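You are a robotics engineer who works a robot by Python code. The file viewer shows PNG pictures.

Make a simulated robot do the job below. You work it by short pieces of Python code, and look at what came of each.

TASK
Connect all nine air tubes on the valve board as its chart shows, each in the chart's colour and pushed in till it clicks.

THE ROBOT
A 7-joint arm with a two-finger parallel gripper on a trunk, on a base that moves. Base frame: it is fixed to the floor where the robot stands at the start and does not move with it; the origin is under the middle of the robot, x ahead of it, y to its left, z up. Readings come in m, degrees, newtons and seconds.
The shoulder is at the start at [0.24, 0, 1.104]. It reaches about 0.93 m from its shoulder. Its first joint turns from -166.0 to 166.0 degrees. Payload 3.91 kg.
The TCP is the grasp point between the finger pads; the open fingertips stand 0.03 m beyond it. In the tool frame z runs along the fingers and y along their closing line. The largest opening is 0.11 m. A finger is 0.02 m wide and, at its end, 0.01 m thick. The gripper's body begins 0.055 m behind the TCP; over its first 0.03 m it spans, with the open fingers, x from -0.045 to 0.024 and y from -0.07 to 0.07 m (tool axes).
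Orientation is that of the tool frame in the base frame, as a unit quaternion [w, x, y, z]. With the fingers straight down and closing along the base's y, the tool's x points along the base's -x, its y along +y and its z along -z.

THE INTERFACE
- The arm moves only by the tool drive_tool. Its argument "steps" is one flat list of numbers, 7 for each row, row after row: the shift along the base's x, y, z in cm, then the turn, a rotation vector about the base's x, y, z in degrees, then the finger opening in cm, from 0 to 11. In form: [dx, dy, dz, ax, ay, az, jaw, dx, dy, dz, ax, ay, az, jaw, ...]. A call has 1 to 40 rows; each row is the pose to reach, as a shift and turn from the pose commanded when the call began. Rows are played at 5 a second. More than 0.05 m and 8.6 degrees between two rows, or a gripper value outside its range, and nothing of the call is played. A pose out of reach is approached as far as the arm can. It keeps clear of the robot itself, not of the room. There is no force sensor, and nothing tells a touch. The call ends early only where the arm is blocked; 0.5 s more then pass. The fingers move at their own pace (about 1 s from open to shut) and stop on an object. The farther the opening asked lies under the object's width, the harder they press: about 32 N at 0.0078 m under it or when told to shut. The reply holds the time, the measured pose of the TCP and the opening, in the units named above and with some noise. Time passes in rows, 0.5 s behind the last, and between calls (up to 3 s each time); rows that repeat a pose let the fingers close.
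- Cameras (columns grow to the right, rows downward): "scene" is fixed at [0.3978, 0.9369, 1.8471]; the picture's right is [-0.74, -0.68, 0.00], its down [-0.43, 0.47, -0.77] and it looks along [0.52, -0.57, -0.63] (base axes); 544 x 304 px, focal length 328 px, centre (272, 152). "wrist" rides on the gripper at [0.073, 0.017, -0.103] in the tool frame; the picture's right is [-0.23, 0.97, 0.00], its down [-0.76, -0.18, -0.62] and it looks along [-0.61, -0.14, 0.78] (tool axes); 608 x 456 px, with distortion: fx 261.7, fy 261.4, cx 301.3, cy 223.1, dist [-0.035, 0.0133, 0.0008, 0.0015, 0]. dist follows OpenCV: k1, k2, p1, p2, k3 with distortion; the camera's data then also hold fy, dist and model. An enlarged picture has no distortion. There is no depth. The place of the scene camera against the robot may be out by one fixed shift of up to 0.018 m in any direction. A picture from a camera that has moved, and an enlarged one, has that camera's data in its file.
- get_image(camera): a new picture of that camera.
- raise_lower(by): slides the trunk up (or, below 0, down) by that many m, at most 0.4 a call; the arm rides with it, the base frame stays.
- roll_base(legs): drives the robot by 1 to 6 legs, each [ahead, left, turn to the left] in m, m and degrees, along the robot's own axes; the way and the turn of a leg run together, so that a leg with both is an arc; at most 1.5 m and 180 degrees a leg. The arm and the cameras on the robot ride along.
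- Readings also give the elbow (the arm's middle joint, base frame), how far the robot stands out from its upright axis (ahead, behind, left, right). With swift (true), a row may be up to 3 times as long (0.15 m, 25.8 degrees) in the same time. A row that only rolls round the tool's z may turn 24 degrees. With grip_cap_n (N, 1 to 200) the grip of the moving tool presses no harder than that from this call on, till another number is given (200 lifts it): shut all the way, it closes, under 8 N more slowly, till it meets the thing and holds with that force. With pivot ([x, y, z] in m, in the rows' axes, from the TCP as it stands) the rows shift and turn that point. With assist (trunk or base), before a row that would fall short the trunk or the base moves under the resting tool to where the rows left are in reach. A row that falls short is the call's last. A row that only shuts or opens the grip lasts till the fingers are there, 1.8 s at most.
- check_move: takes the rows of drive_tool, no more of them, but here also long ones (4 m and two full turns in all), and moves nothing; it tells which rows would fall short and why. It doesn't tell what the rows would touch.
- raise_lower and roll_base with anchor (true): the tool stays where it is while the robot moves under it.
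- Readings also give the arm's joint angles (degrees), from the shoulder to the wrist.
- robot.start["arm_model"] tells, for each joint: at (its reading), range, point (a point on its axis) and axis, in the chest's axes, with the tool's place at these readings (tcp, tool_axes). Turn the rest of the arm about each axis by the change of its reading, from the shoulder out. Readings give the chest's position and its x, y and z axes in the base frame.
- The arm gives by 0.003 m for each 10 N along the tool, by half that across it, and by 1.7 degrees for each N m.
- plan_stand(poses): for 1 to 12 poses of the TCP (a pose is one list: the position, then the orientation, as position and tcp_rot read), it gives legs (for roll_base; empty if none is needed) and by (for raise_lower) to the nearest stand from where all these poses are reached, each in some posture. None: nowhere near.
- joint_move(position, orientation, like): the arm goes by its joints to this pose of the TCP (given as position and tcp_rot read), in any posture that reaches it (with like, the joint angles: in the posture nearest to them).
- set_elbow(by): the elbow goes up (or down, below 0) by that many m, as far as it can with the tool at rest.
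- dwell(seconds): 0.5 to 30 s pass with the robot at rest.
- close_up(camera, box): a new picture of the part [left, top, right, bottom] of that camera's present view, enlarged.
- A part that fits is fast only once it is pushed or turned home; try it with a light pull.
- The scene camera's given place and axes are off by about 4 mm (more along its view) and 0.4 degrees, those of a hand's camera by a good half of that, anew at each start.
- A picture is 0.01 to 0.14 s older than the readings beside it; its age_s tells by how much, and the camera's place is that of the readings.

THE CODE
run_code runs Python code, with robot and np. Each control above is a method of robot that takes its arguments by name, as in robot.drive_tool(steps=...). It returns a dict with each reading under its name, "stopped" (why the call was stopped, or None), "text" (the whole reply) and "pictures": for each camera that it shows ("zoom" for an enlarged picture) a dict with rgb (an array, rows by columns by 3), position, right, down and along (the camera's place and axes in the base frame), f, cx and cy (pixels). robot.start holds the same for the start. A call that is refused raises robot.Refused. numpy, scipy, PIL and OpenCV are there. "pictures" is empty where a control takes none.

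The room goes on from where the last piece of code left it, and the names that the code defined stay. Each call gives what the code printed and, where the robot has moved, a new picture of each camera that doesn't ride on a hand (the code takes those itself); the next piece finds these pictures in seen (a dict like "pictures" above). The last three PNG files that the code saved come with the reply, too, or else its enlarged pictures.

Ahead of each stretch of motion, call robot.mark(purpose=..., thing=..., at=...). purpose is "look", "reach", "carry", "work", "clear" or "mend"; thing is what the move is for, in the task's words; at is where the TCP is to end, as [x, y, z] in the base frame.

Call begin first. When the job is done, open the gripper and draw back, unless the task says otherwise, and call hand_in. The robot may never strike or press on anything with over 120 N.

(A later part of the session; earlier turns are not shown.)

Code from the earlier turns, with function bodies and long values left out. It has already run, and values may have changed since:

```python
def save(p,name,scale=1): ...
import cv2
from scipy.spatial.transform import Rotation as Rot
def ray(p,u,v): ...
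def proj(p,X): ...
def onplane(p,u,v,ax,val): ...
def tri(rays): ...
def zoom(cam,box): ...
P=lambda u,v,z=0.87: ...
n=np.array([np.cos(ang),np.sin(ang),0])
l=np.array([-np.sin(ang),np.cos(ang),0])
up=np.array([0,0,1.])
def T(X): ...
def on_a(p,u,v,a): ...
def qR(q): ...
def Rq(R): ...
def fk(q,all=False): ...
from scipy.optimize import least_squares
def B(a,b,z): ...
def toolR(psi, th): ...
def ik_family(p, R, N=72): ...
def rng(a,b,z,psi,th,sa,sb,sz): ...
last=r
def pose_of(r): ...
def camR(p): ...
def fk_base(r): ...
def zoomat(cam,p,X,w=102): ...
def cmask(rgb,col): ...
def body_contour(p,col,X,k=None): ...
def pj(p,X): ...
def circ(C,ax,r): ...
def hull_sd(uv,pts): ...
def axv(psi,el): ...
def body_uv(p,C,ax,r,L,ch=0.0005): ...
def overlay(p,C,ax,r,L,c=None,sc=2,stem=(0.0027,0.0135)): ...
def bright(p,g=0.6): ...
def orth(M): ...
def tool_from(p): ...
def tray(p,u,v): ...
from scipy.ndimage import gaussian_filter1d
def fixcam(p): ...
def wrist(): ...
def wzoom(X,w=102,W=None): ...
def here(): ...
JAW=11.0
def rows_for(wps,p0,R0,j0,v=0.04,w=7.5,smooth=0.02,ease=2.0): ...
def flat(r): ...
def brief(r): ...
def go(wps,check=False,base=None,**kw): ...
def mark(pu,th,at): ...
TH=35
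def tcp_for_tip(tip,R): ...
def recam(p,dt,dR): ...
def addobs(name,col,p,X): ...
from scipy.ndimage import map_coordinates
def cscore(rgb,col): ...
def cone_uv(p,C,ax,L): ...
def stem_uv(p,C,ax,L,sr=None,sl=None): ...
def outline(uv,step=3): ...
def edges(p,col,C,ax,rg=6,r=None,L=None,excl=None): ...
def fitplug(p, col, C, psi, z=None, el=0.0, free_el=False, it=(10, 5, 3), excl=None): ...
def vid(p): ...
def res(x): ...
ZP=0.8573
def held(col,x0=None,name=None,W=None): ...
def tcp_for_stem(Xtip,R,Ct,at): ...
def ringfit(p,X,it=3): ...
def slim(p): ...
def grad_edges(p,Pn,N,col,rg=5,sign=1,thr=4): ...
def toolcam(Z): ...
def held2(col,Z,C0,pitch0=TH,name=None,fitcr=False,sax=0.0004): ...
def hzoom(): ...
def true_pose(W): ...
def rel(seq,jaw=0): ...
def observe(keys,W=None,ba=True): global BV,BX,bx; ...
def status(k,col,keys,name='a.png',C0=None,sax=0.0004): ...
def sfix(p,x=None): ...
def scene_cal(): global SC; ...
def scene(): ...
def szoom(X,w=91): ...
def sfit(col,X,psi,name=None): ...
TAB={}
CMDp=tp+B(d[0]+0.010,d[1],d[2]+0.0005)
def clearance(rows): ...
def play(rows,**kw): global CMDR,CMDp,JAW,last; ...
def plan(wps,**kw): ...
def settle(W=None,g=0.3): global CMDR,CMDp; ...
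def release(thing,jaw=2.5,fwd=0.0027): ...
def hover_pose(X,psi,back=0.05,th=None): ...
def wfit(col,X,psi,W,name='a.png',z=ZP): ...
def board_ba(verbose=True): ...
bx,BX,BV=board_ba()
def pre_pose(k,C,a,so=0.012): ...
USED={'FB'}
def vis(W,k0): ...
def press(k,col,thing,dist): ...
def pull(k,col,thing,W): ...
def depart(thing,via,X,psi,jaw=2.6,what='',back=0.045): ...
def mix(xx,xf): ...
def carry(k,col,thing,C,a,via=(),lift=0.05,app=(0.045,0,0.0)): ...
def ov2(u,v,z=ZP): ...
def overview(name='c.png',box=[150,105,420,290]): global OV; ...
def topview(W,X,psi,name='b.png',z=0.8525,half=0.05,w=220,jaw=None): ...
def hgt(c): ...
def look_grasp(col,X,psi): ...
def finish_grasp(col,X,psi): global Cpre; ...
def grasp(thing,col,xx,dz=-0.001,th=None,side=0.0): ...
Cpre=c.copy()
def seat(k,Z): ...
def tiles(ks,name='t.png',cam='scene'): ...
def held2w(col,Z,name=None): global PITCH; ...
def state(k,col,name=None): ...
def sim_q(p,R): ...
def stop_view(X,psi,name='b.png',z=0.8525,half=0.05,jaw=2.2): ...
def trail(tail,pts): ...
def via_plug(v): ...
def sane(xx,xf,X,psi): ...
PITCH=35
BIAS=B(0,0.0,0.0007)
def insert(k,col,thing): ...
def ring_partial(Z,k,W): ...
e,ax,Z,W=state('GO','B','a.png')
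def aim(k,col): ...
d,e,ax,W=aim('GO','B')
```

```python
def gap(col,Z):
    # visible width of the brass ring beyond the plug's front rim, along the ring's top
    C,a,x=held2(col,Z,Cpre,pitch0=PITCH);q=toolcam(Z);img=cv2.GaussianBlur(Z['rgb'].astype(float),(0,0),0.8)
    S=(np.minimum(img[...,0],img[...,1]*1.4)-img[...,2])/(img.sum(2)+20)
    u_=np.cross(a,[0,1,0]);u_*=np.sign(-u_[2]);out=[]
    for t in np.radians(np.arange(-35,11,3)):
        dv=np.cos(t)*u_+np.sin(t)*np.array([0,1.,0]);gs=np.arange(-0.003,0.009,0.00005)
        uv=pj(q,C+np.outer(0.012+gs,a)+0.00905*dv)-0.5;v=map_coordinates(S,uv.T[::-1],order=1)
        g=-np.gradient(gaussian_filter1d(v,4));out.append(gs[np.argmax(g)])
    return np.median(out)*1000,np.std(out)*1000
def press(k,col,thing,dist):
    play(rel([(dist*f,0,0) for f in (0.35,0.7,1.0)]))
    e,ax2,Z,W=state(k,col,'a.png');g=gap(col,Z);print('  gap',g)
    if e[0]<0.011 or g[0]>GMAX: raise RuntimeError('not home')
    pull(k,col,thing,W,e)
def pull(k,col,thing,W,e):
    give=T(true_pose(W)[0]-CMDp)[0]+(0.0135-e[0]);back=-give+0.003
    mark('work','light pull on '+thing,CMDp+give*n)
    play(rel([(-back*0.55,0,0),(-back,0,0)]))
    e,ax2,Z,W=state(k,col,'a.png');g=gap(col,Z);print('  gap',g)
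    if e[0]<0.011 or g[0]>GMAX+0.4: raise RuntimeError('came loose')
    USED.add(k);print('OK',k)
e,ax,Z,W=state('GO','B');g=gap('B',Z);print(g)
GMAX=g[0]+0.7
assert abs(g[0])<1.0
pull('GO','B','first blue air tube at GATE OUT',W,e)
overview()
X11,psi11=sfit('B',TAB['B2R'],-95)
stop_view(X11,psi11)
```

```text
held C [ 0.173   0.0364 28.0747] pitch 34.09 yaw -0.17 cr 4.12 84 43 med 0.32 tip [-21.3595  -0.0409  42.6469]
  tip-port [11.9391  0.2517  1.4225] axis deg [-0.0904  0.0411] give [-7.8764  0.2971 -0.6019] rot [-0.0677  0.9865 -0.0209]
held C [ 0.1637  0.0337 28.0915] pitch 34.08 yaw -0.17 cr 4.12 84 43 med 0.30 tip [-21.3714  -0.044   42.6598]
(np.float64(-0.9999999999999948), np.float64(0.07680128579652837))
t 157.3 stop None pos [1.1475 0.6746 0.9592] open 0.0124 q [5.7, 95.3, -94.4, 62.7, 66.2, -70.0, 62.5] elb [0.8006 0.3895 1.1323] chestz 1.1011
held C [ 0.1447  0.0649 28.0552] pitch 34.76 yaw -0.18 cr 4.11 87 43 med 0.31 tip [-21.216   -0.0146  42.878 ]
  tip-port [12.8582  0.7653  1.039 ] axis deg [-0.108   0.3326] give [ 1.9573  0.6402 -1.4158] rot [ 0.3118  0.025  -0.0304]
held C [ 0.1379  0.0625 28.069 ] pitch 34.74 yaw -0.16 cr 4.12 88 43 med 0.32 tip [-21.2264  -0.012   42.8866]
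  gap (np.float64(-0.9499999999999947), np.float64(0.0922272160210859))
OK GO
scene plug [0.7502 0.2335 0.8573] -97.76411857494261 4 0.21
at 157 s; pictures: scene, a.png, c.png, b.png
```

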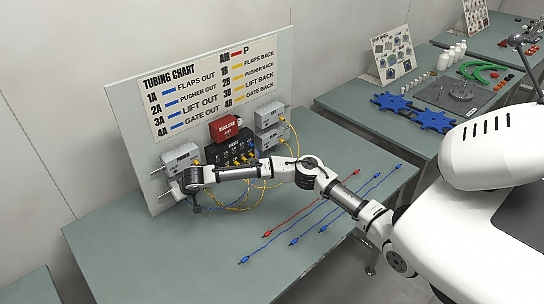

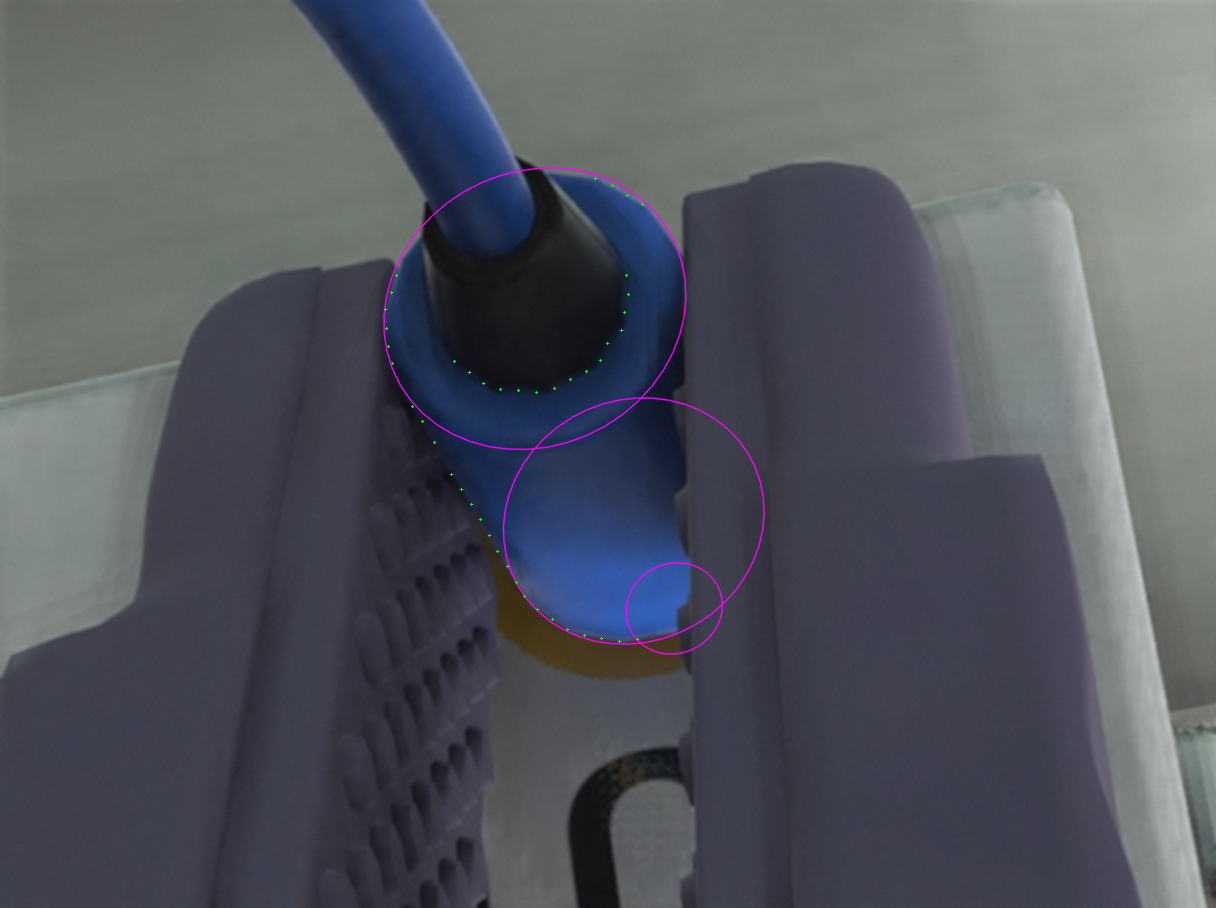

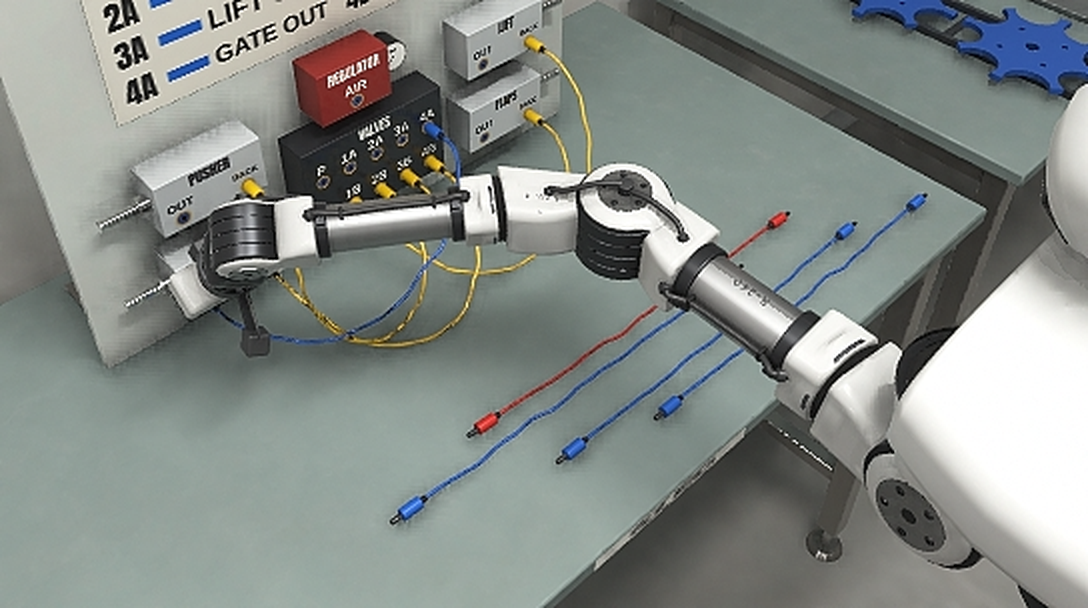

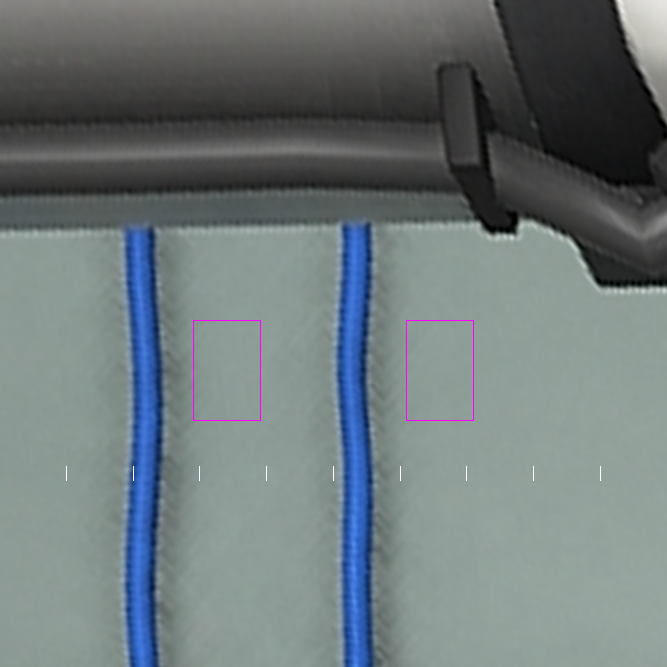

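```python
GMAX=0.1
X11=B(0.8322,0.138,ZP);psi11=-95
W=depart('first blue air tube in GATE OUT',[(0.98,0.56,1.05,-35)],X11,psi11,jaw=2.05,what='second blue air tube, right plug',back=0.04)
xx,xf=wfit('B',X11,psi11,W);topview(W,mix(xx,xf)[:3],np.degrees(xx[3]));overview()
```

```text
t 158.3 stop None pos [1.1476 0.6743 0.9587] open 0.0251 q [5.5, 95.2, -94.3, 62.1, 66.2, -69.9, 62.1] elb [0.7986 0.3956 1.1316] chestz 1.101
20 every row is in reach ('face mm', [6, 18, 35, 57, 83, 110, 137, 159, 175, 185, 192, 201, 209, 218, 228, 238, 249, 260, 269, 272], 'body', 31, 'table', 34)
t 162.7 stop None pos [0.8292 0.1787 0.9127] open 0.0215 q [74.3, 104.0, -101.4, 124.0, 72.3, -98.8, 138.9] elb [0.5714 0.0641 1.1818] chestz 1.1035
err [-3.2991 -0.3015 -2.7925] [ 0.1731 -0.2301 -0.0345]
plug [0.83   0.1372 0.8573] -96.56 114 0.69 | free [0.8297 0.1348 0.8558] [-96.5895   1.402 ] 0.84
at 163 s; pictures: scene, a.png, b.png, c.png
```

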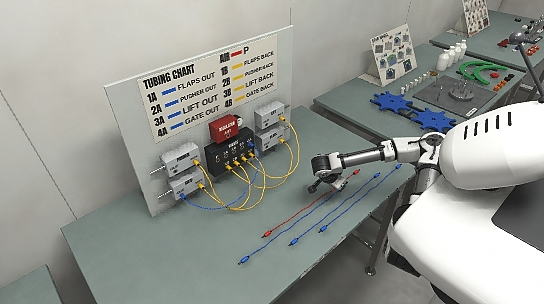

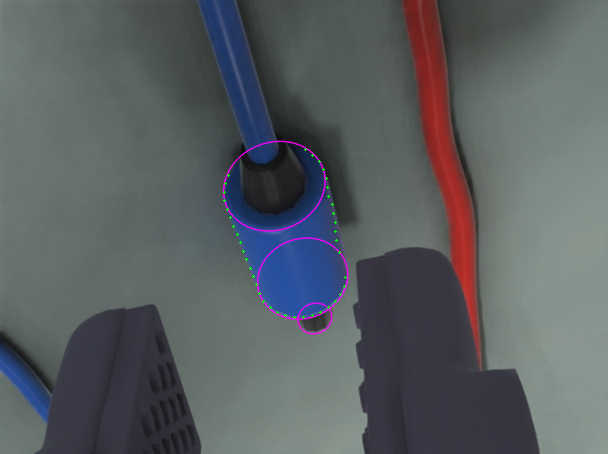

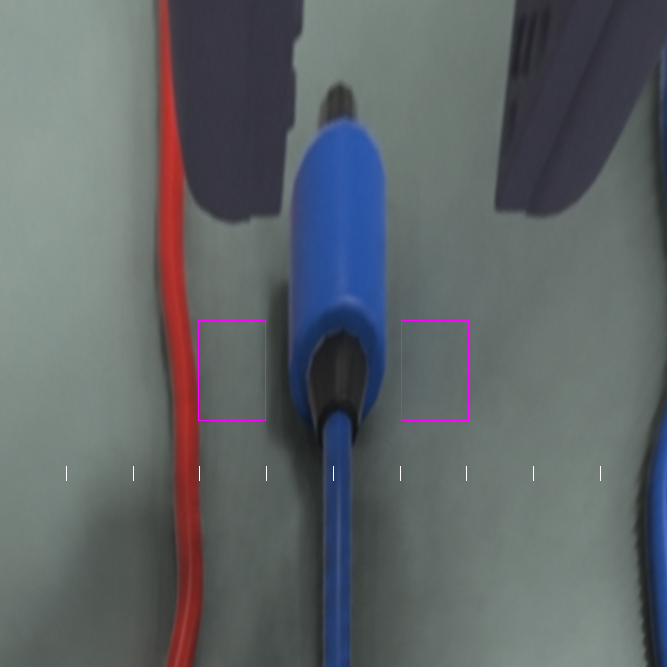

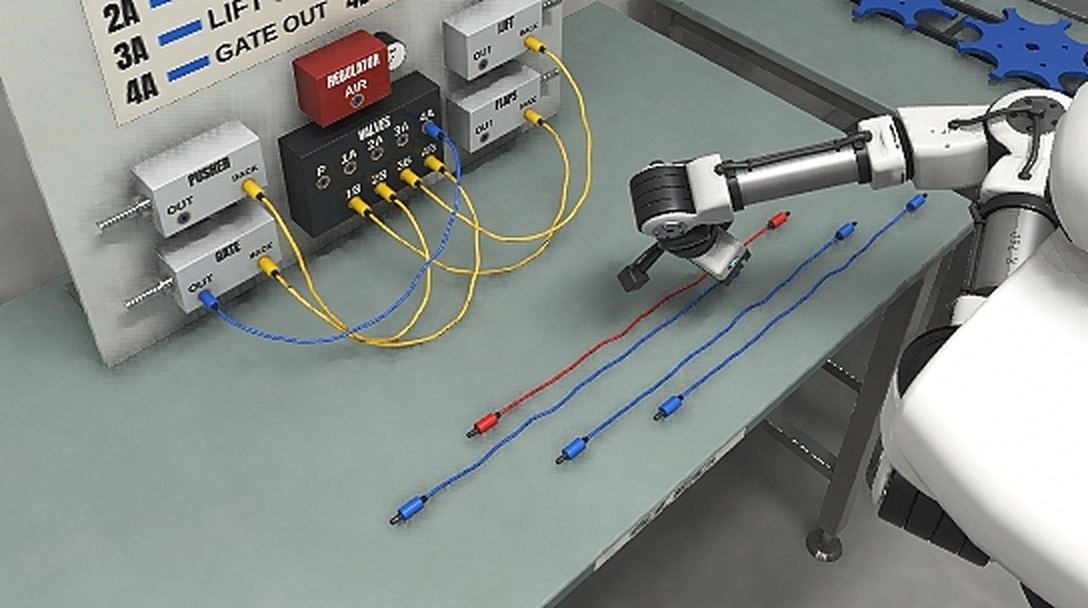

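```python
W=wrist();print(T(W['tp']-CMDp)*1000,T(W['tp']),T(fk_base(last)[0]))
xx,xf=wfit('B',X11,psi11,W);topview(W,mix(xx,xf)[:3],np.degrees(xx[3]))
print(T(W['tR']@W['tR'].T@(xf[:3]-W['tp'])))
```

```text
[-2.3093 -0.211  -1.9548] [0.8286 0.1778 0.9118] [0.8306 0.1789 0.9126]
plug [0.83   0.1372 0.8573] -96.55 115 0.75 | free [0.8297 0.1351 0.856 ] [-96.5761   1.1626] 0.84
[ 0.0012 -0.0428 -0.0559]
at 163 s; pictures: a.png, b.png
```

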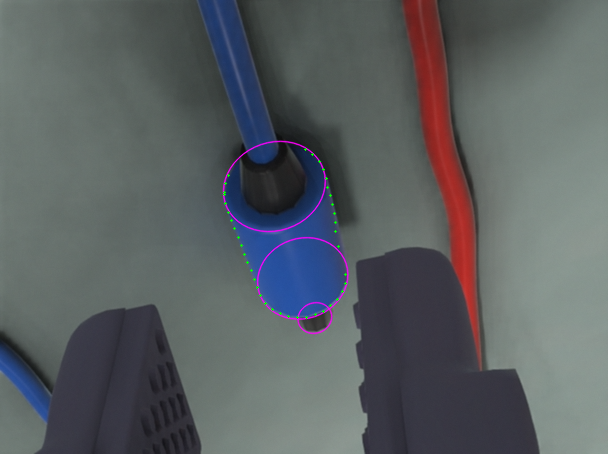

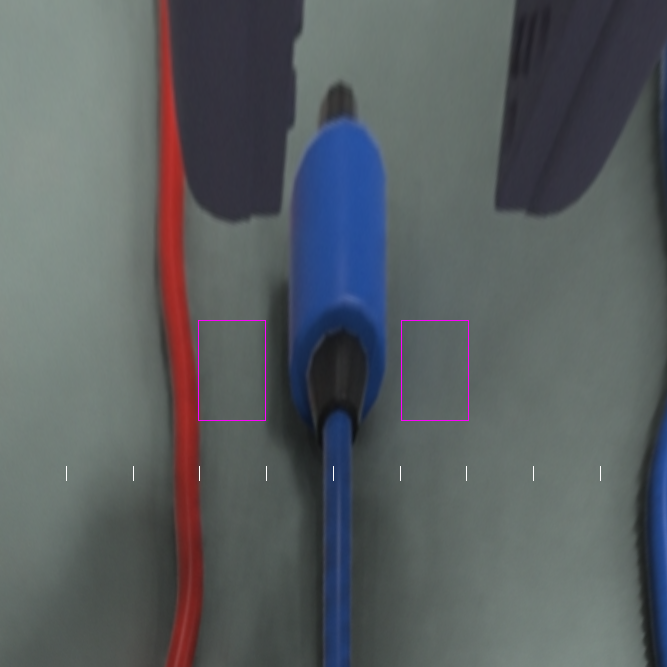

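```python
def tight_grasp(thing,col,xx,xf,W,side):
    Xm=(xx[:3]+xf[:3])/2;psi=np.degrees(xx[3]+xf[3])/2;R=toolR(psi,TH)
    off_=0.6*(W['tp']-CMDp);X=Xm-off_
    g=tcp_for_tip(X+[0,0,-0.001],R)+side*R[:,1]
    mark('reach',thing,g);play(plan([(g-0.012*R[:,2],R,JAW)],v=0.02));W=wrist();print('err',T(W['tp']-CMDp)*1000)
    x1,x2=wfit(col,Xm,psi,W);Xm=(x1[:3]+x2[:3])/2;c=W['tR'].T@(Xm-W['tp']);print('plug in tool',c*1000)
    X=Xm-0.7*(W['tp']-CMDp);g=tcp_for_tip(X+[0,0,-0.001],R)+side*R[:,1];s=(g-CMDp)*100;print('last step',R.T@s*10)
    lat=(s@R[:,1])*R[:,1]
    play([list(lat+(s-lat)*0.4)+[0,0,0,JAW],list(s)+[0,0,0,JAW]]);W=settle(g=0.1)
    X=(Xm+X)/2;X[2]=ZP
    return finish_grasp(col,X,np.radians(psi))
PITCH=35
C,a,_=tight_grasp('second blue air tube, right plug','B',xx,xf,W,-0.0017)
for via in [[(0.83,0.16,0.93),(0.90,0.33,1.13),(1.03,0.42,1.10),(1.09,0.42,1.003)]]:
    o_,hd=trail((0.84,0.645),[(0.831,0.137,0.857)]+via+[(1.164,0.42,1.003)]);print(o_[-1],hd)
```

```text
4 every row is in reach ('face mm', [273, 273, 272, 272], 'body', 272, 'table', 10)
t 163.9 stop None pos [0.8309 0.1597 0.8901] open 0.0215 q [74.8, 102.3, -104.8, 121.8, 69.5, -97.0, 138.8] elb [0.5672 0.0588 1.1709] chestz 1.1057
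err [ 0.9531 -1.7514 -0.9308]
plug [0.8315 0.1356 0.8573] -96.9 116 0.58 | free [0.8316 0.1362 0.8576] [-96.8561   0.0589] 0.48
plug in tool [ 0.1006  1.0884 39.9209]
last step [ 0.5394 -0.4053 11.2688]
t 164.7 stop None pos [0.831  0.1537 0.8804] open 0.0215 q [75.3, 101.6, -105.9, 121.6, 68.1, -96.3, 138.6] elb [0.5658 0.0537 1.1686] chestz 1.1058
err [ 0.5751  0.4306 -1.6872] [ 0.2358 -0.0763 -0.1849]
in tool [-0.5177  2.482  28.8456] [-2.0573  1.5176 29.0479] [-96.7287  -0.2744] 0.53 h mm 1.6
t 165.5 stop None pos [0.831  0.1537 0.8803] open 0.0121 q [75.3, 101.6, -105.9, 121.6, 68.1, -96.3, 138.6] elb [0.5658 0.0537 1.1686] chestz 1.1057
held C [-0.88   -0.0676 29.2125] pitch 34.86 yaw -0.35 cr 4.11 81 42 med 0.42 tip [-22.2145  -0.2257  44.0723]
[0.84   0.6442] 139.81840691543516
at 166 s; pictures: scene, a.png, g.png
```

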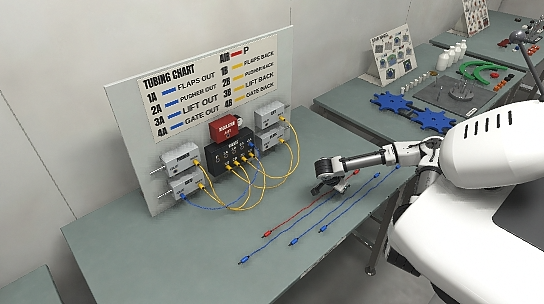

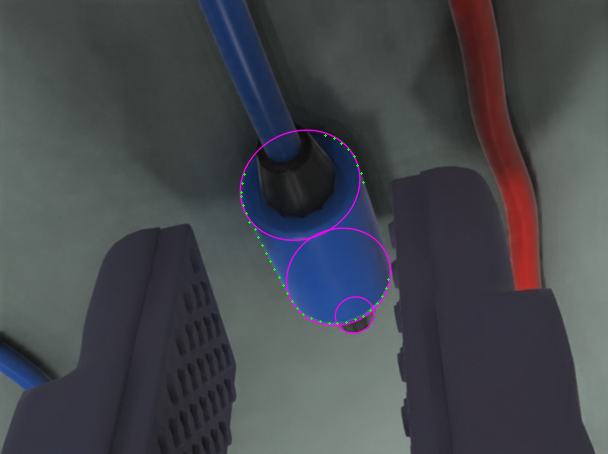

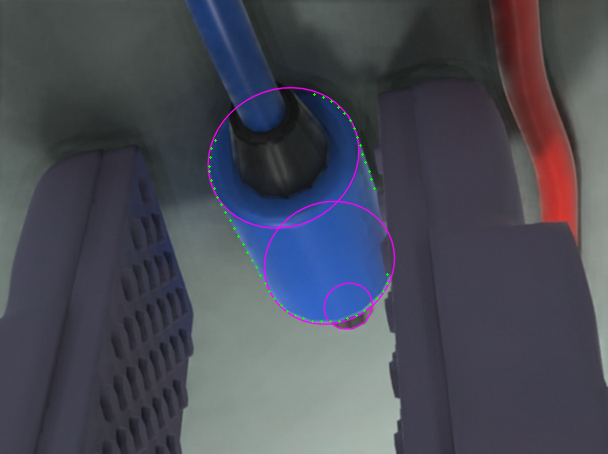

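```python
for s_ in sim_q(*hover_pose(B(0.835,0.66,ZP),125,0.0)): print(s_)
W=carry('2A','B','second blue air tube',C,a,via=[via_plug((0.88,0.29,1.10,-70)),via_plug((1.02,0.40,1.07,-28))],lift=0.06,app=(0.04,0,0.008))
PITCH=33;e,ax,Z,W=state('2A','B','a.png');overview()
```

```text
(50, [22, 115, -123, 101, 157, -49, -94])
(60, [26, 108, -115, 101, 145, -53, -85])
(70, [29, 101, -108, 101, 134, -58, -78])
(80, [31, 94, -101, 101, 125, -64, -72])
(90, [32, 86, -95, 101, 117, -70, -68])
(100, [32, 78, -89, 101, 110, -77, -64])
(110, [31, 71, -82, 101, 103, -85, -62])
21 every row is in reach ('face mm', [273, 273, 273, 270, 264, 258, 253, 248, 241, 229, 212, 196, 180, 158, 136, 113, 90, 69, 49, 35, 30], 'body', 53, 'table', 8)
t 170.0 stop None pos [1.1228 0.4212 1.0257] open 0.0121 q [40.9, 98.7, -85.6, 86.3, 72.8, -71.1, 49.4] elb [0.7352 0.1868 1.1595] chestz 1.1011
err [ 2.5372  0.4225 -1.8962] [ 0.0948  0.1364 -0.0789]
held C [-0.9928 -0.1696 29.585 ] pitch 34.51 yaw -0.67 cr 4.10 65 42 med 0.49 tip [-22.415   -0.4715  44.3159]
  tip-port [-9.339   0.3763 -1.2464] axis deg [-0.7443  0.198 ] give [ 1.659   0.4801 -1.1721] rot [ 0.0561  0.1012 -0.055 ]
at 170 s; pictures: scene, b.png, a.png, c.png
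```

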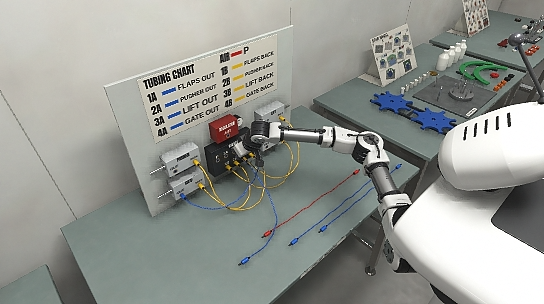

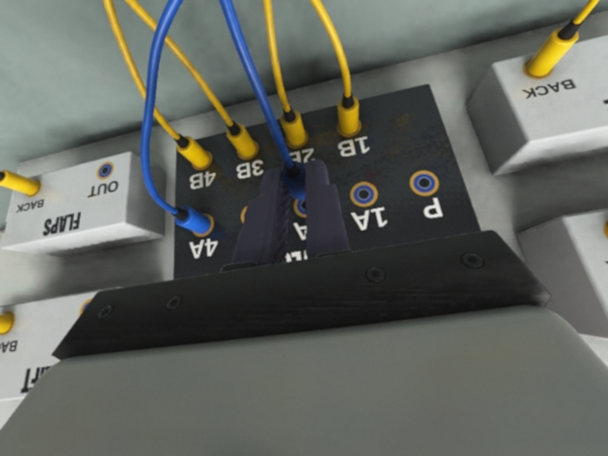

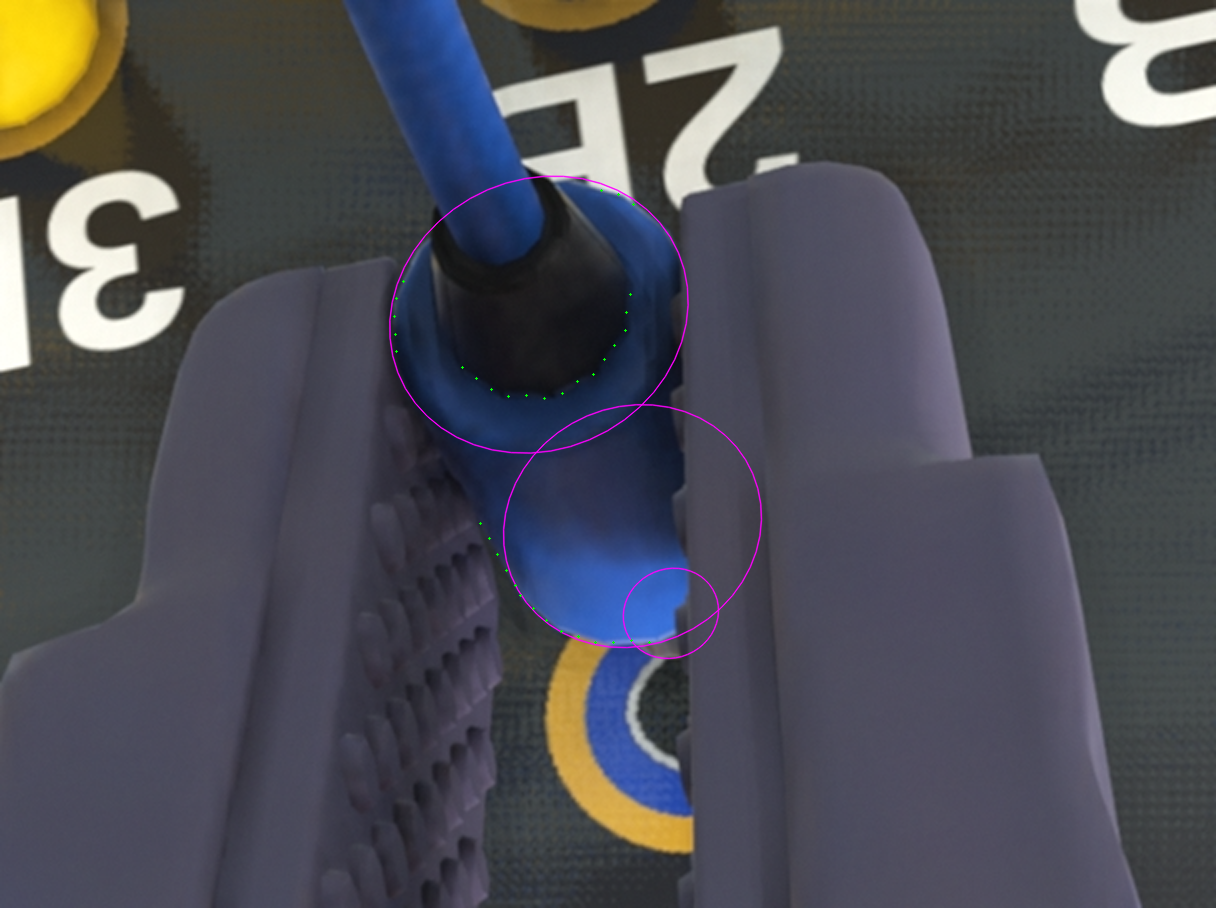

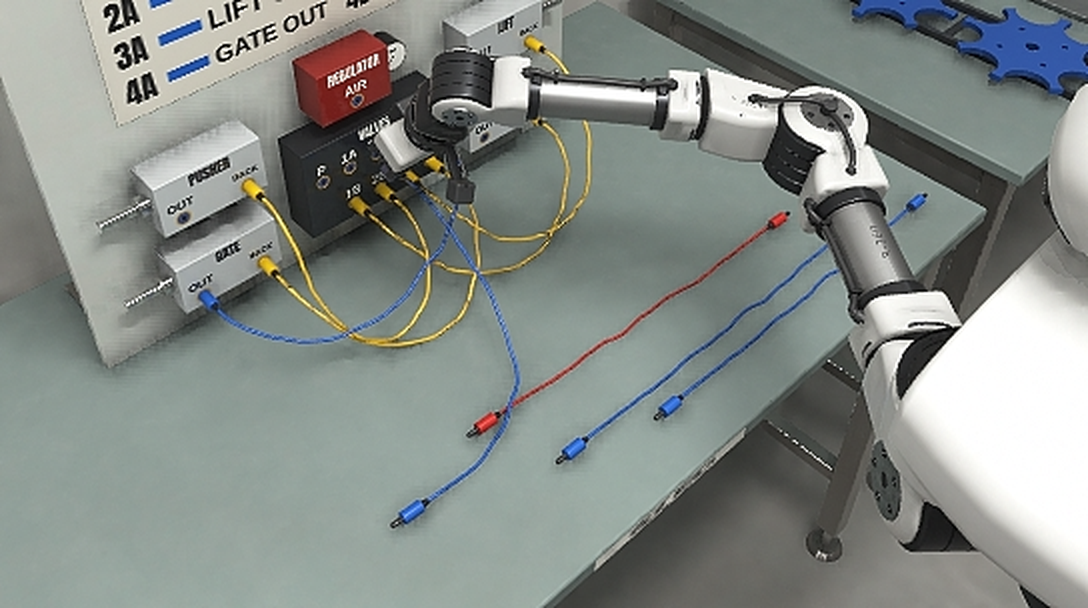

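```python
insert('2A','B','second blue air tube at 2A')
overview()
X12,psi12=sfit('B',ov2(411,511),88)
stop_view(X12,psi12)
```

```text
held C [-1.0172 -0.1727 29.632 ] pitch 34.50 yaw -0.71 cr 4.10 66 41 med 0.47 tip [-22.4429  -0.4954  44.3573]
  tip-port [-9.4685  0.3912 -1.1647] axis deg [-0.7905  0.212 ] give [ 1.4879  0.5259 -1.1327] rot [ 0.0543  0.1015 -0.0552]
ring (array([-0.0073, -0.0211]), 58, np.float64(0.019663515163193847))
  correction [ 9.4685 -0.3985  1.8436]
t 170.7 stop None pos [1.1288 0.4189 1.0276] open 0.0121 q [40.4, 98.7, -85.4, 84.9, 73.0, -71.2, 48.5] elb [0.7362 0.1901 1.1569] chestz 1.1011
held C [-0.9275 -0.1533 29.5006] pitch 34.56 yaw -0.66 cr 4.10 68 41 med 0.45 tip [-22.338   -0.4515  44.2486]
  tip-port [-4.4874 -0.892   1.259 ] axis deg [-0.7267  0.1432] give [ 0.1458 -0.3509 -0.6357] rot [-0.0782  0.1118 -0.0461]
ring (array([-0.0422,  0.0415]), 44, np.float64(0.02213465632438334))
  correction [ 4.4874  0.8498 -0.5175]
t 171.7 stop None pos [1.137  0.4205 1.0291] open 0.0121 q [38.9, 98.4, -85.4, 82.3, 73.1, -71.2, 47.2] elb [0.7386 0.1972 1.1583] chestz 1.1012
held C [-0.9267 -0.1534 29.5145] pitch 34.62 yaw -0.60 cr 4.10 65 41 med 0.48 tip [-22.3231  -0.4278  44.2833]
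  tip-port [ 4.4788 -0.4579  0.6149] axis deg [-0.7508 -0.1053] give [-0.7933 -0.8142 -0.5561] rot [-0.0493  0.3047 -0.1223]
t 172.7 stop None pos [1.1477 0.4205 1.0289] open 0.0121 q [37.0, 98.8, -86.2, 78.5, 74.6, -71.0, 45.2] elb [0.7457 0.2058 1.1608] chestz 1.1023
held C [-0.9406 -0.1287 29.4368] pitch 34.04 yaw -0.37 cr 4.10 73 42 med 0.51 tip [-22.4848  -0.2967  43.9907]
  tip-port [13.7592 -0.1911  0.9425] axis deg [-0.5588 -0.3101] give [-6.6514 -0.5316  0.0253] rot [-0.2394  1.0857 -0.1657]
held C [-0.9433 -0.1293 29.4393] pitch 34.05 yaw -0.37 cr 4.10 73 42 med 0.51 tip [-22.4852  -0.2987  43.9967]
  gap (np.float64(-0.7999999999999943), np.float64(0.1030776406404418))
t 173.4 stop None pos [1.1458 0.4199 1.0275] open 0.0121 q [38.0, 98.7, -85.9, 80.3, 73.4, -70.3, 46.4] elb [0.7449 0.2005 1.1573] chestz 1.1013
held C [-0.9535 -0.1031 29.391 ] pitch 34.03 yaw -0.41 cr 4.10 77 41 med 0.46 tip [-22.5009  -0.2873  43.9401]
  tip-port [13.8539 -0.2547  0.9998] axis deg [-0.5085  0.8148] give [ 2.9136 -0.7165 -0.8193] rot [-0.1129 -0.0275 -0.0802]
held C [-0.9533 -0.1029 29.3901] pitch 34.03 yaw -0.40 cr 4.10 77 41 med 0.47 tip [-22.5001  -0.2851  43.9401]
  gap (np.float64(-0.24999999999999284), np.float64(0.10748364701199928))
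OK 2A
scene plug [0.8362 0.6432 0.8573] 84.07730621177068 40 0.54
at 173 s; pictures: scene, a.png, c.png, b.png
```

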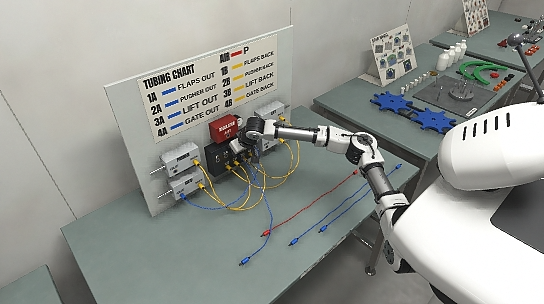

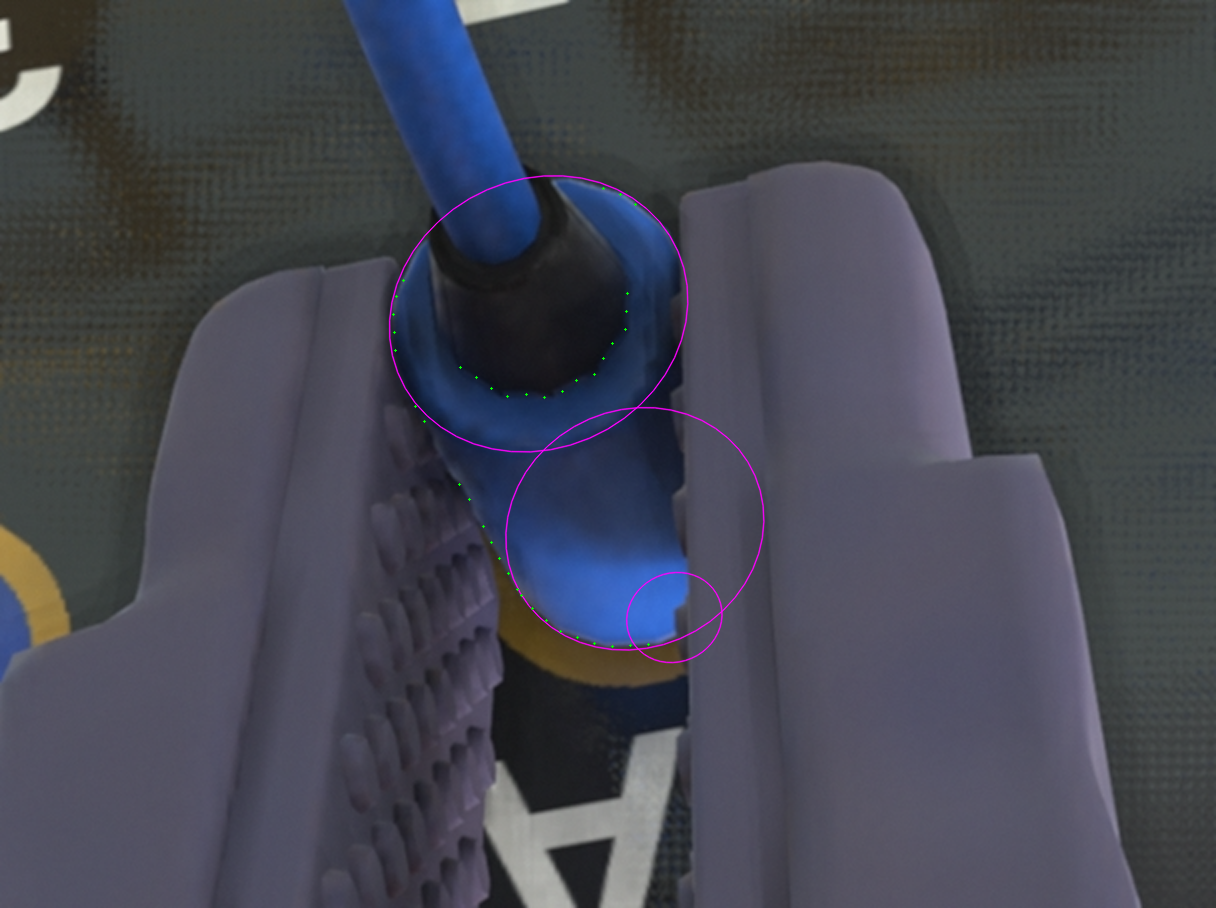

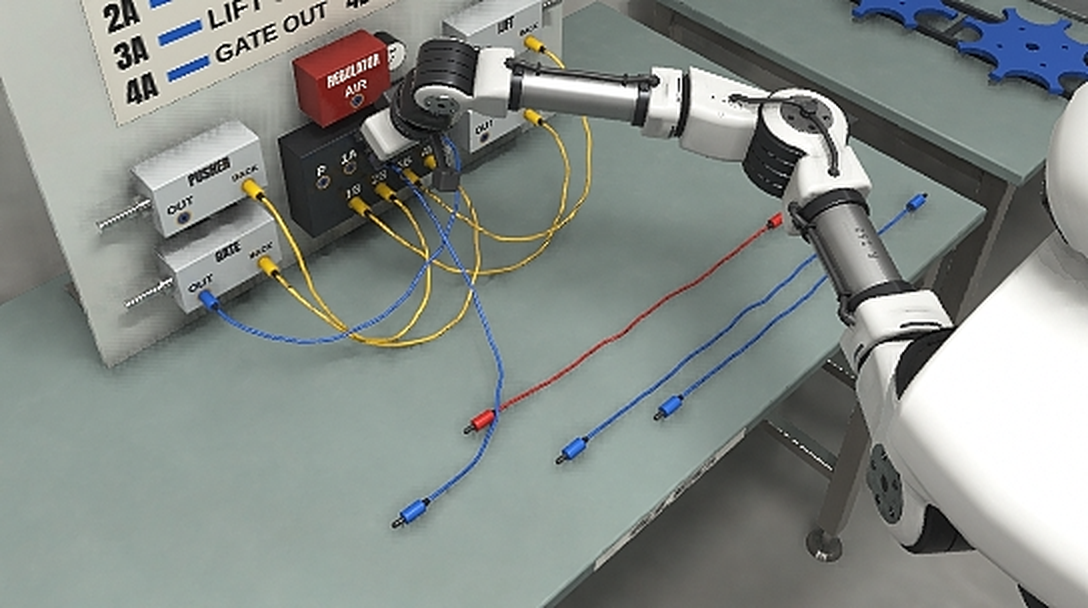

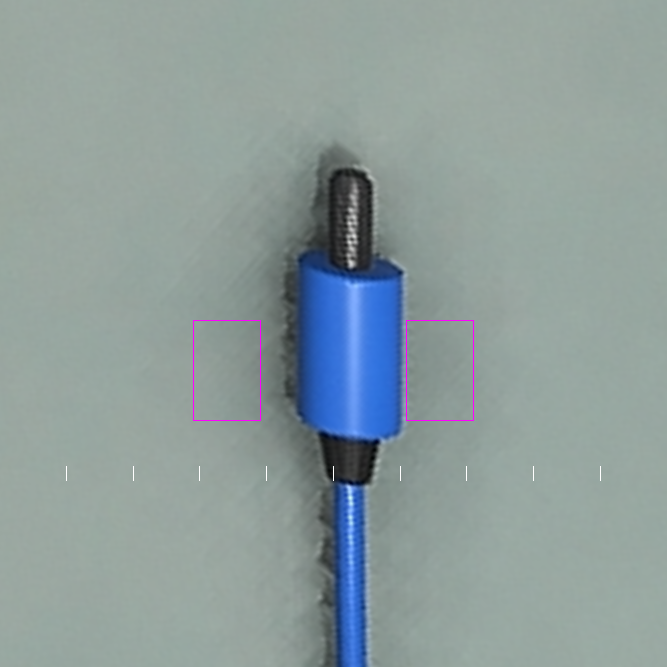

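```python
W=depart('second blue air tube in 2A',[(0.96,0.52,1.06,38)],X12,psi12,jaw=2.6,what='second blue air tube, other plug',back=0.04)
xx,xf=wfit('B',X12,psi12,W)
assert sane(xx,xf,X12,psi12)
PITCH=35
C,a,_=grasp('second blue air tube, other plug','B',mix(xx,xf))
W=carry('PO','B','second blue air tube',C,a,via=[via_plug((0.94,0.66,1.03,45))],lift=0.08,app=(0.045,0.0,0.0))
e,ax,Z,W=state('PO','B','a.png');overview()
```

```text
t 174.2 stop None pos [1.1451 0.4199 1.0289] open 0.0253 q [37.9, 98.7, -85.9, 80.1, 73.4, -70.3, 46.2] elb [0.7449 0.2005 1.1573] chestz 1.1017
17 every row is in reach ('face mm', [8, 18, 34, 53, 75, 98, 121, 145, 166, 180, 193, 206, 221, 236, 252, 264, 268], 'body', 32, 'table', 34)
t 178.1 stop None pos [0.836  0.6029 0.9146] open 0.0253 q [48.5, 80.2, -87.8, 123.2, 92.9, -63.5, -17.2] elb [0.7027 0.1503 1.0415] chestz 1.1028
err [-2.9658 -0.5001  0.6829] [-0.0242  0.0743  0.0393]
plug [0.8344 0.6433 0.8573] 83.92 131 0.55 | free [0.8344 0.6427 0.8576] [84.0721  0.6803] 0.32
5 every row is in reach ('face mm', [269, 269, 270, 270, 270], 'body', 269, 'table', 0)
t 179.5 stop None pos [0.8345 0.6253 0.8807] open 0.0253 q [45.3, 77.6, -91.6, 121.5, 87.6, -61.2, -15.6] elb [0.7128 0.1703 1.0245] chestz 1.1028
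err [ 0.7466 -0.7001  0.3677] [ 0.0787  0.0985 -0.0344]
in tool [-0.1276 -0.6638 28.9195] [-0.8942  0.7191 29.8818] [83.7481 -0.052 ] 0.38 h mm 0.78
t 180.3 stop None pos [0.8346 0.6254 0.8806] open 0.0128 q [45.3, 77.6, -91.6, 121.5, 87.6, -61.2, -15.6] elb [0.7128 0.1703 1.0245] chestz 1.1028
held C [-0.1294  0.0412 29.041 ] pitch 34.90 yaw -0.45 cr 4.10 75 39 med 0.45 tip [-21.4531  -0.1616  43.9158]
20 every row is in reach ('face mm', [270, 270, 270, 266, 256, 242, 228, 216, 204, 191, 178, 161, 141, 122, 103, 85, 66, 47, 34, 29], 'body', 53, 'table', 7)
t 184.7 stop None pos [1.1236 0.673  1.0782] open 0.0128 q [6.7, 105.1, -89.8, 64.5, 73.7, -78.4, 60.0] elb [0.7915 0.3845 1.1969] chestz 1.1031
err [ 1.1308 -1.9034 -0.0103] [-0.102  -0.0095 -0.1114]
held C [-0.0378  0.0908 29.0606] pitch 35.09 yaw -0.01 cr 4.11 79 42 med 0.43 tip [-21.3113   0.0872  44.0083]
  tip-port [-10.807   -1.6112   0.3656] axis deg [-0.1182 -0.1757] give [ 0.8814 -1.1737 -0.1695] rot [-0.0679 -0.0133 -0.0766]
at 185 s; pictures: scene, b.png, a.png, c.png
```

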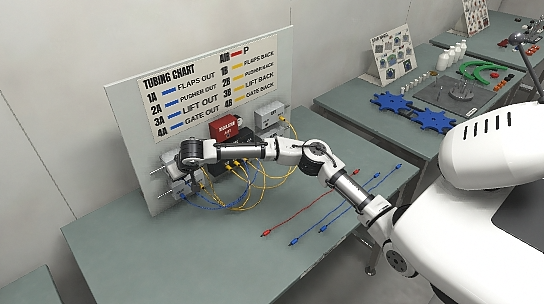

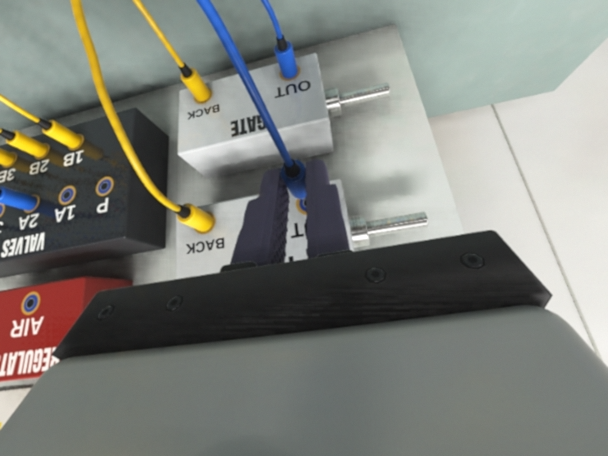

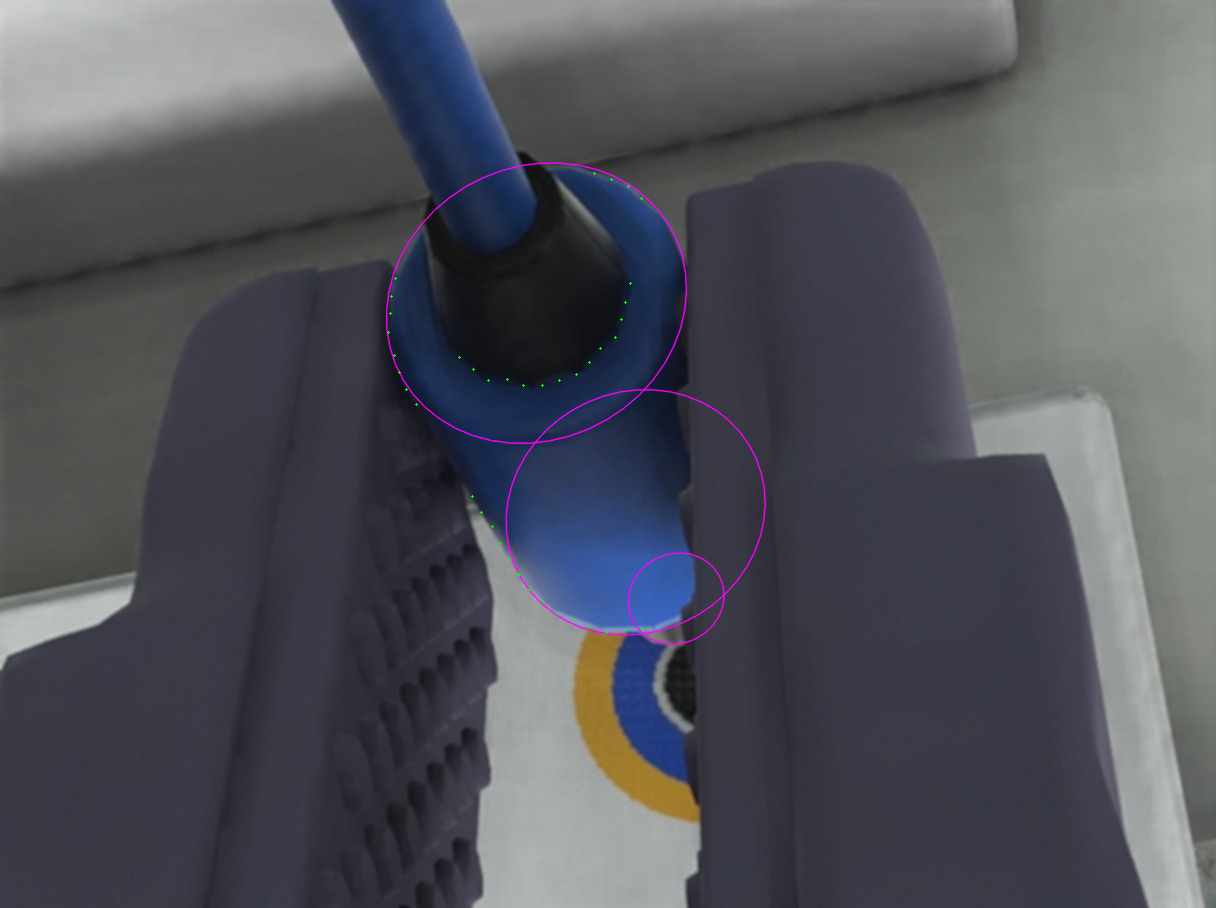

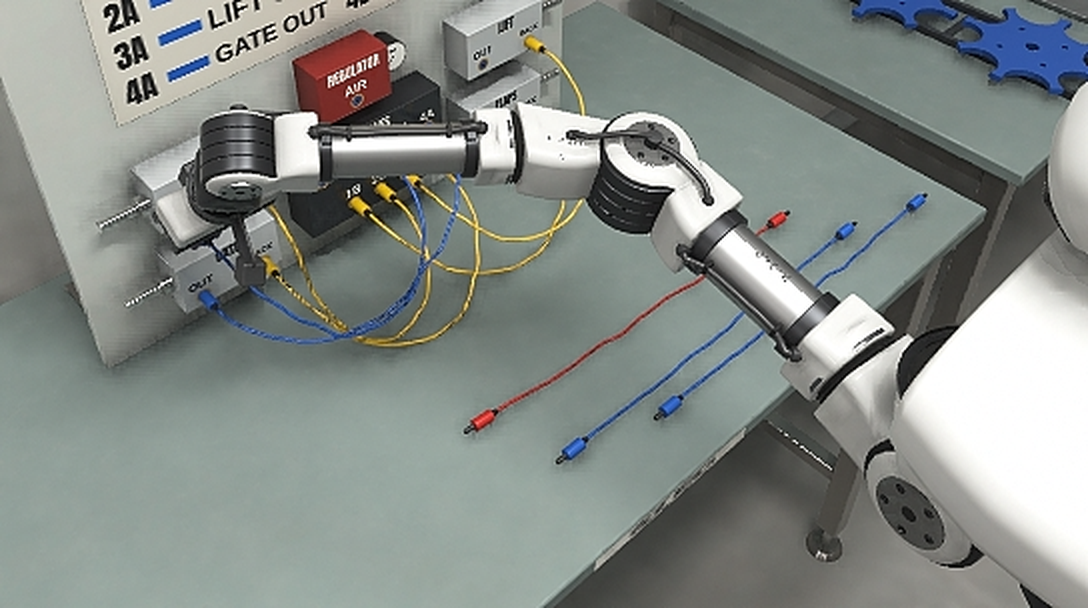

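```python
insert('PO','B','second blue air tube at PUSHER OUT')
overview()
X13,psi13=sfit('B',TAB['B3R'],-95)
stop_view(X13,psi13)
for ps in (120,145,170):
    print(ps,sim_q(*hover_pose(B(0.765,0.32,ZP),ps,0.0)))
```

```text
held C [-0.0759  0.0797 29.1422] pitch 35.06 yaw -0.05 cr 4.11 77 42 med 0.42 tip [-21.358    0.0549  44.0779]
  tip-port [-10.5243  -1.3107  -0.016 ] axis deg [-0.1618 -0.1434] give [ 1.0589 -0.8423 -0.5172] rot [-0.0625 -0.013  -0.0735]
ring (array([-0.3901,  0.0625]), 44, np.float64(0.01358569129881939))
  correction [10.5243  0.9206  0.7785]
t 185.6 stop None pos [1.1302 0.6752 1.0799] open 0.0128 q [5.5, 104.8, -89.8, 61.7, 73.6, -78.2, 58.5] elb [0.7931 0.395  1.1956] chestz 1.1031
held C [-0.1254  0.0542 29.2409] pitch 35.07 yaw -0.04 cr 4.11 76 42 med 0.47 tip [-21.4043   0.0357  44.1809]
  tip-port [-3.0912  0.3053  1.1169] axis deg [-0.1278 -0.1654] give [ 0.882  -0.1397 -0.086 ] rot [-0.0741 -0.0028 -0.0531]
ring (array([-0.0569, -0.337 ]), 51, np.float64(0.019516928029818595))
  correction [ 3.0912 -0.3622 -0.7538]
t 186.4 stop None pos [1.1366 0.6752 1.0794] open 0.0128 q [4.5, 104.5, -89.7, 59.4, 73.6, -78.0, 57.0] elb [0.7926 0.4022 1.1941] chestz 1.1032
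held C [-0.13    0.0076 29.3265] pitch 35.23 yaw -0.27 cr 4.11 77 42 med 0.40 tip [-21.3665  -0.1159  44.3262]
  tip-port [ 2.1479 -0.7732  0.893 ] axis deg [-0.4448 -0.4532] give [-2.4856 -0.6075  0.7003] rot [-0.1635  0.1246 -0.1379]
t 187.4 stop None pos [1.1467 0.6757 1.0789] open 0.0128 q [2.2, 103.8, -89.5, 53.9, 73.9, -78.1, 53.5] elb [0.7867 0.4157 1.1872] chestz 1.103
held C [-0.0546 -0.0022 29.0886] pitch 34.76 yaw -0.44 cr 4.11 79 43 med 0.48 tip [-21.4153  -0.2033  43.9103]
  tip-port [12.7024  0.1757  0.8392] axis deg [-0.6138 -0.96  ] give [-6.8236  0.4482  1.01  ] rot [-0.2242  1.111  -0.1358]
held C [-0.0485 -0.0012 29.0778] pitch 34.76 yaw -0.44 cr 4.11 79 43 med 0.48 tip [-21.409   -0.2016  43.8996]
  gap (np.float64(-1.2249999999999954), np.float64(0.13076547470567332))
t 188.2 stop None pos [1.1475 0.6749 1.0791] open 0.0128 q [3.3, 103.9, -89.3, 56.3, 72.9, -77.6, 55.2] elb [0.7925 0.4057 1.1888] chestz 1.1021
held C [-0.0857  0.0196 29.0985] pitch 34.52 yaw -0.42 cr 4.11 76 42 med 0.42 tip [-21.5074  -0.1725  43.832 ]
  tip-port [12.5889 -0.5637  1.1705] axis deg [-0.4839  0.4055] give [ 1.5528 -0.4879  0.3886] rot [-0.0228 -0.0202 -0.0274]
held C [-0.0845  0.0194 29.0918] pitch 34.51 yaw -0.41 cr 4.11 76 43 med 0.44 tip [-21.5075  -0.1658  43.8235]
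  gap (np.float64(-0.7499999999999941), np.float64(0.09137619698258428))
OK PO
scene plug [ 0.7801 -0.0386  0.8573] -95.27189550047645 24 0.41
120 [(50, [72, 118, -120, 115, 147, -63, -117]), (60, [76, 111, -113, 115, 139, -69, -110]), (70, [79, 103, -107, 115, 132, -74, -104]), (80, [81, 95, -101, 115, 125, -81, -98]), (90, [82, 86, -96, 115, 119, -88, -94]), (100, [83, 78, -90, 115, 114, -96, -90]), (110, [82, 70, -85, 115, 109, -104, -87])]
145 [(50, [63, 118, -121, 111, 142, -74, -131]), (60, [67, 110, -113, 111, 135, -79, -125]), (70, [70, 103, -107, 111, 128, -86, -119]), (80, [72, 95, -101, 111, 122, -92, -115]), (90, [73, 86, -95, 111, 117, -100, -111]), (100, [74, 78, -90, 111, 112, -107, -107]), (110, [73, 70, -84, 111, 108, -115, -104])]
170 [(50, [55, 117, -121, 110, 134, -81, -144]), (60, [60, 110, -114, 110, 128, -87, -139]), (70, [63, 102, -107, 110, 122, -94, -134]), (80, [65, 94, -101, 110, 117, -101, -130]), (90, [66, 86, -95, 110, 112, -109, -127])]
at 188 s; pictures: scene, a.png, c.png, b.png
```

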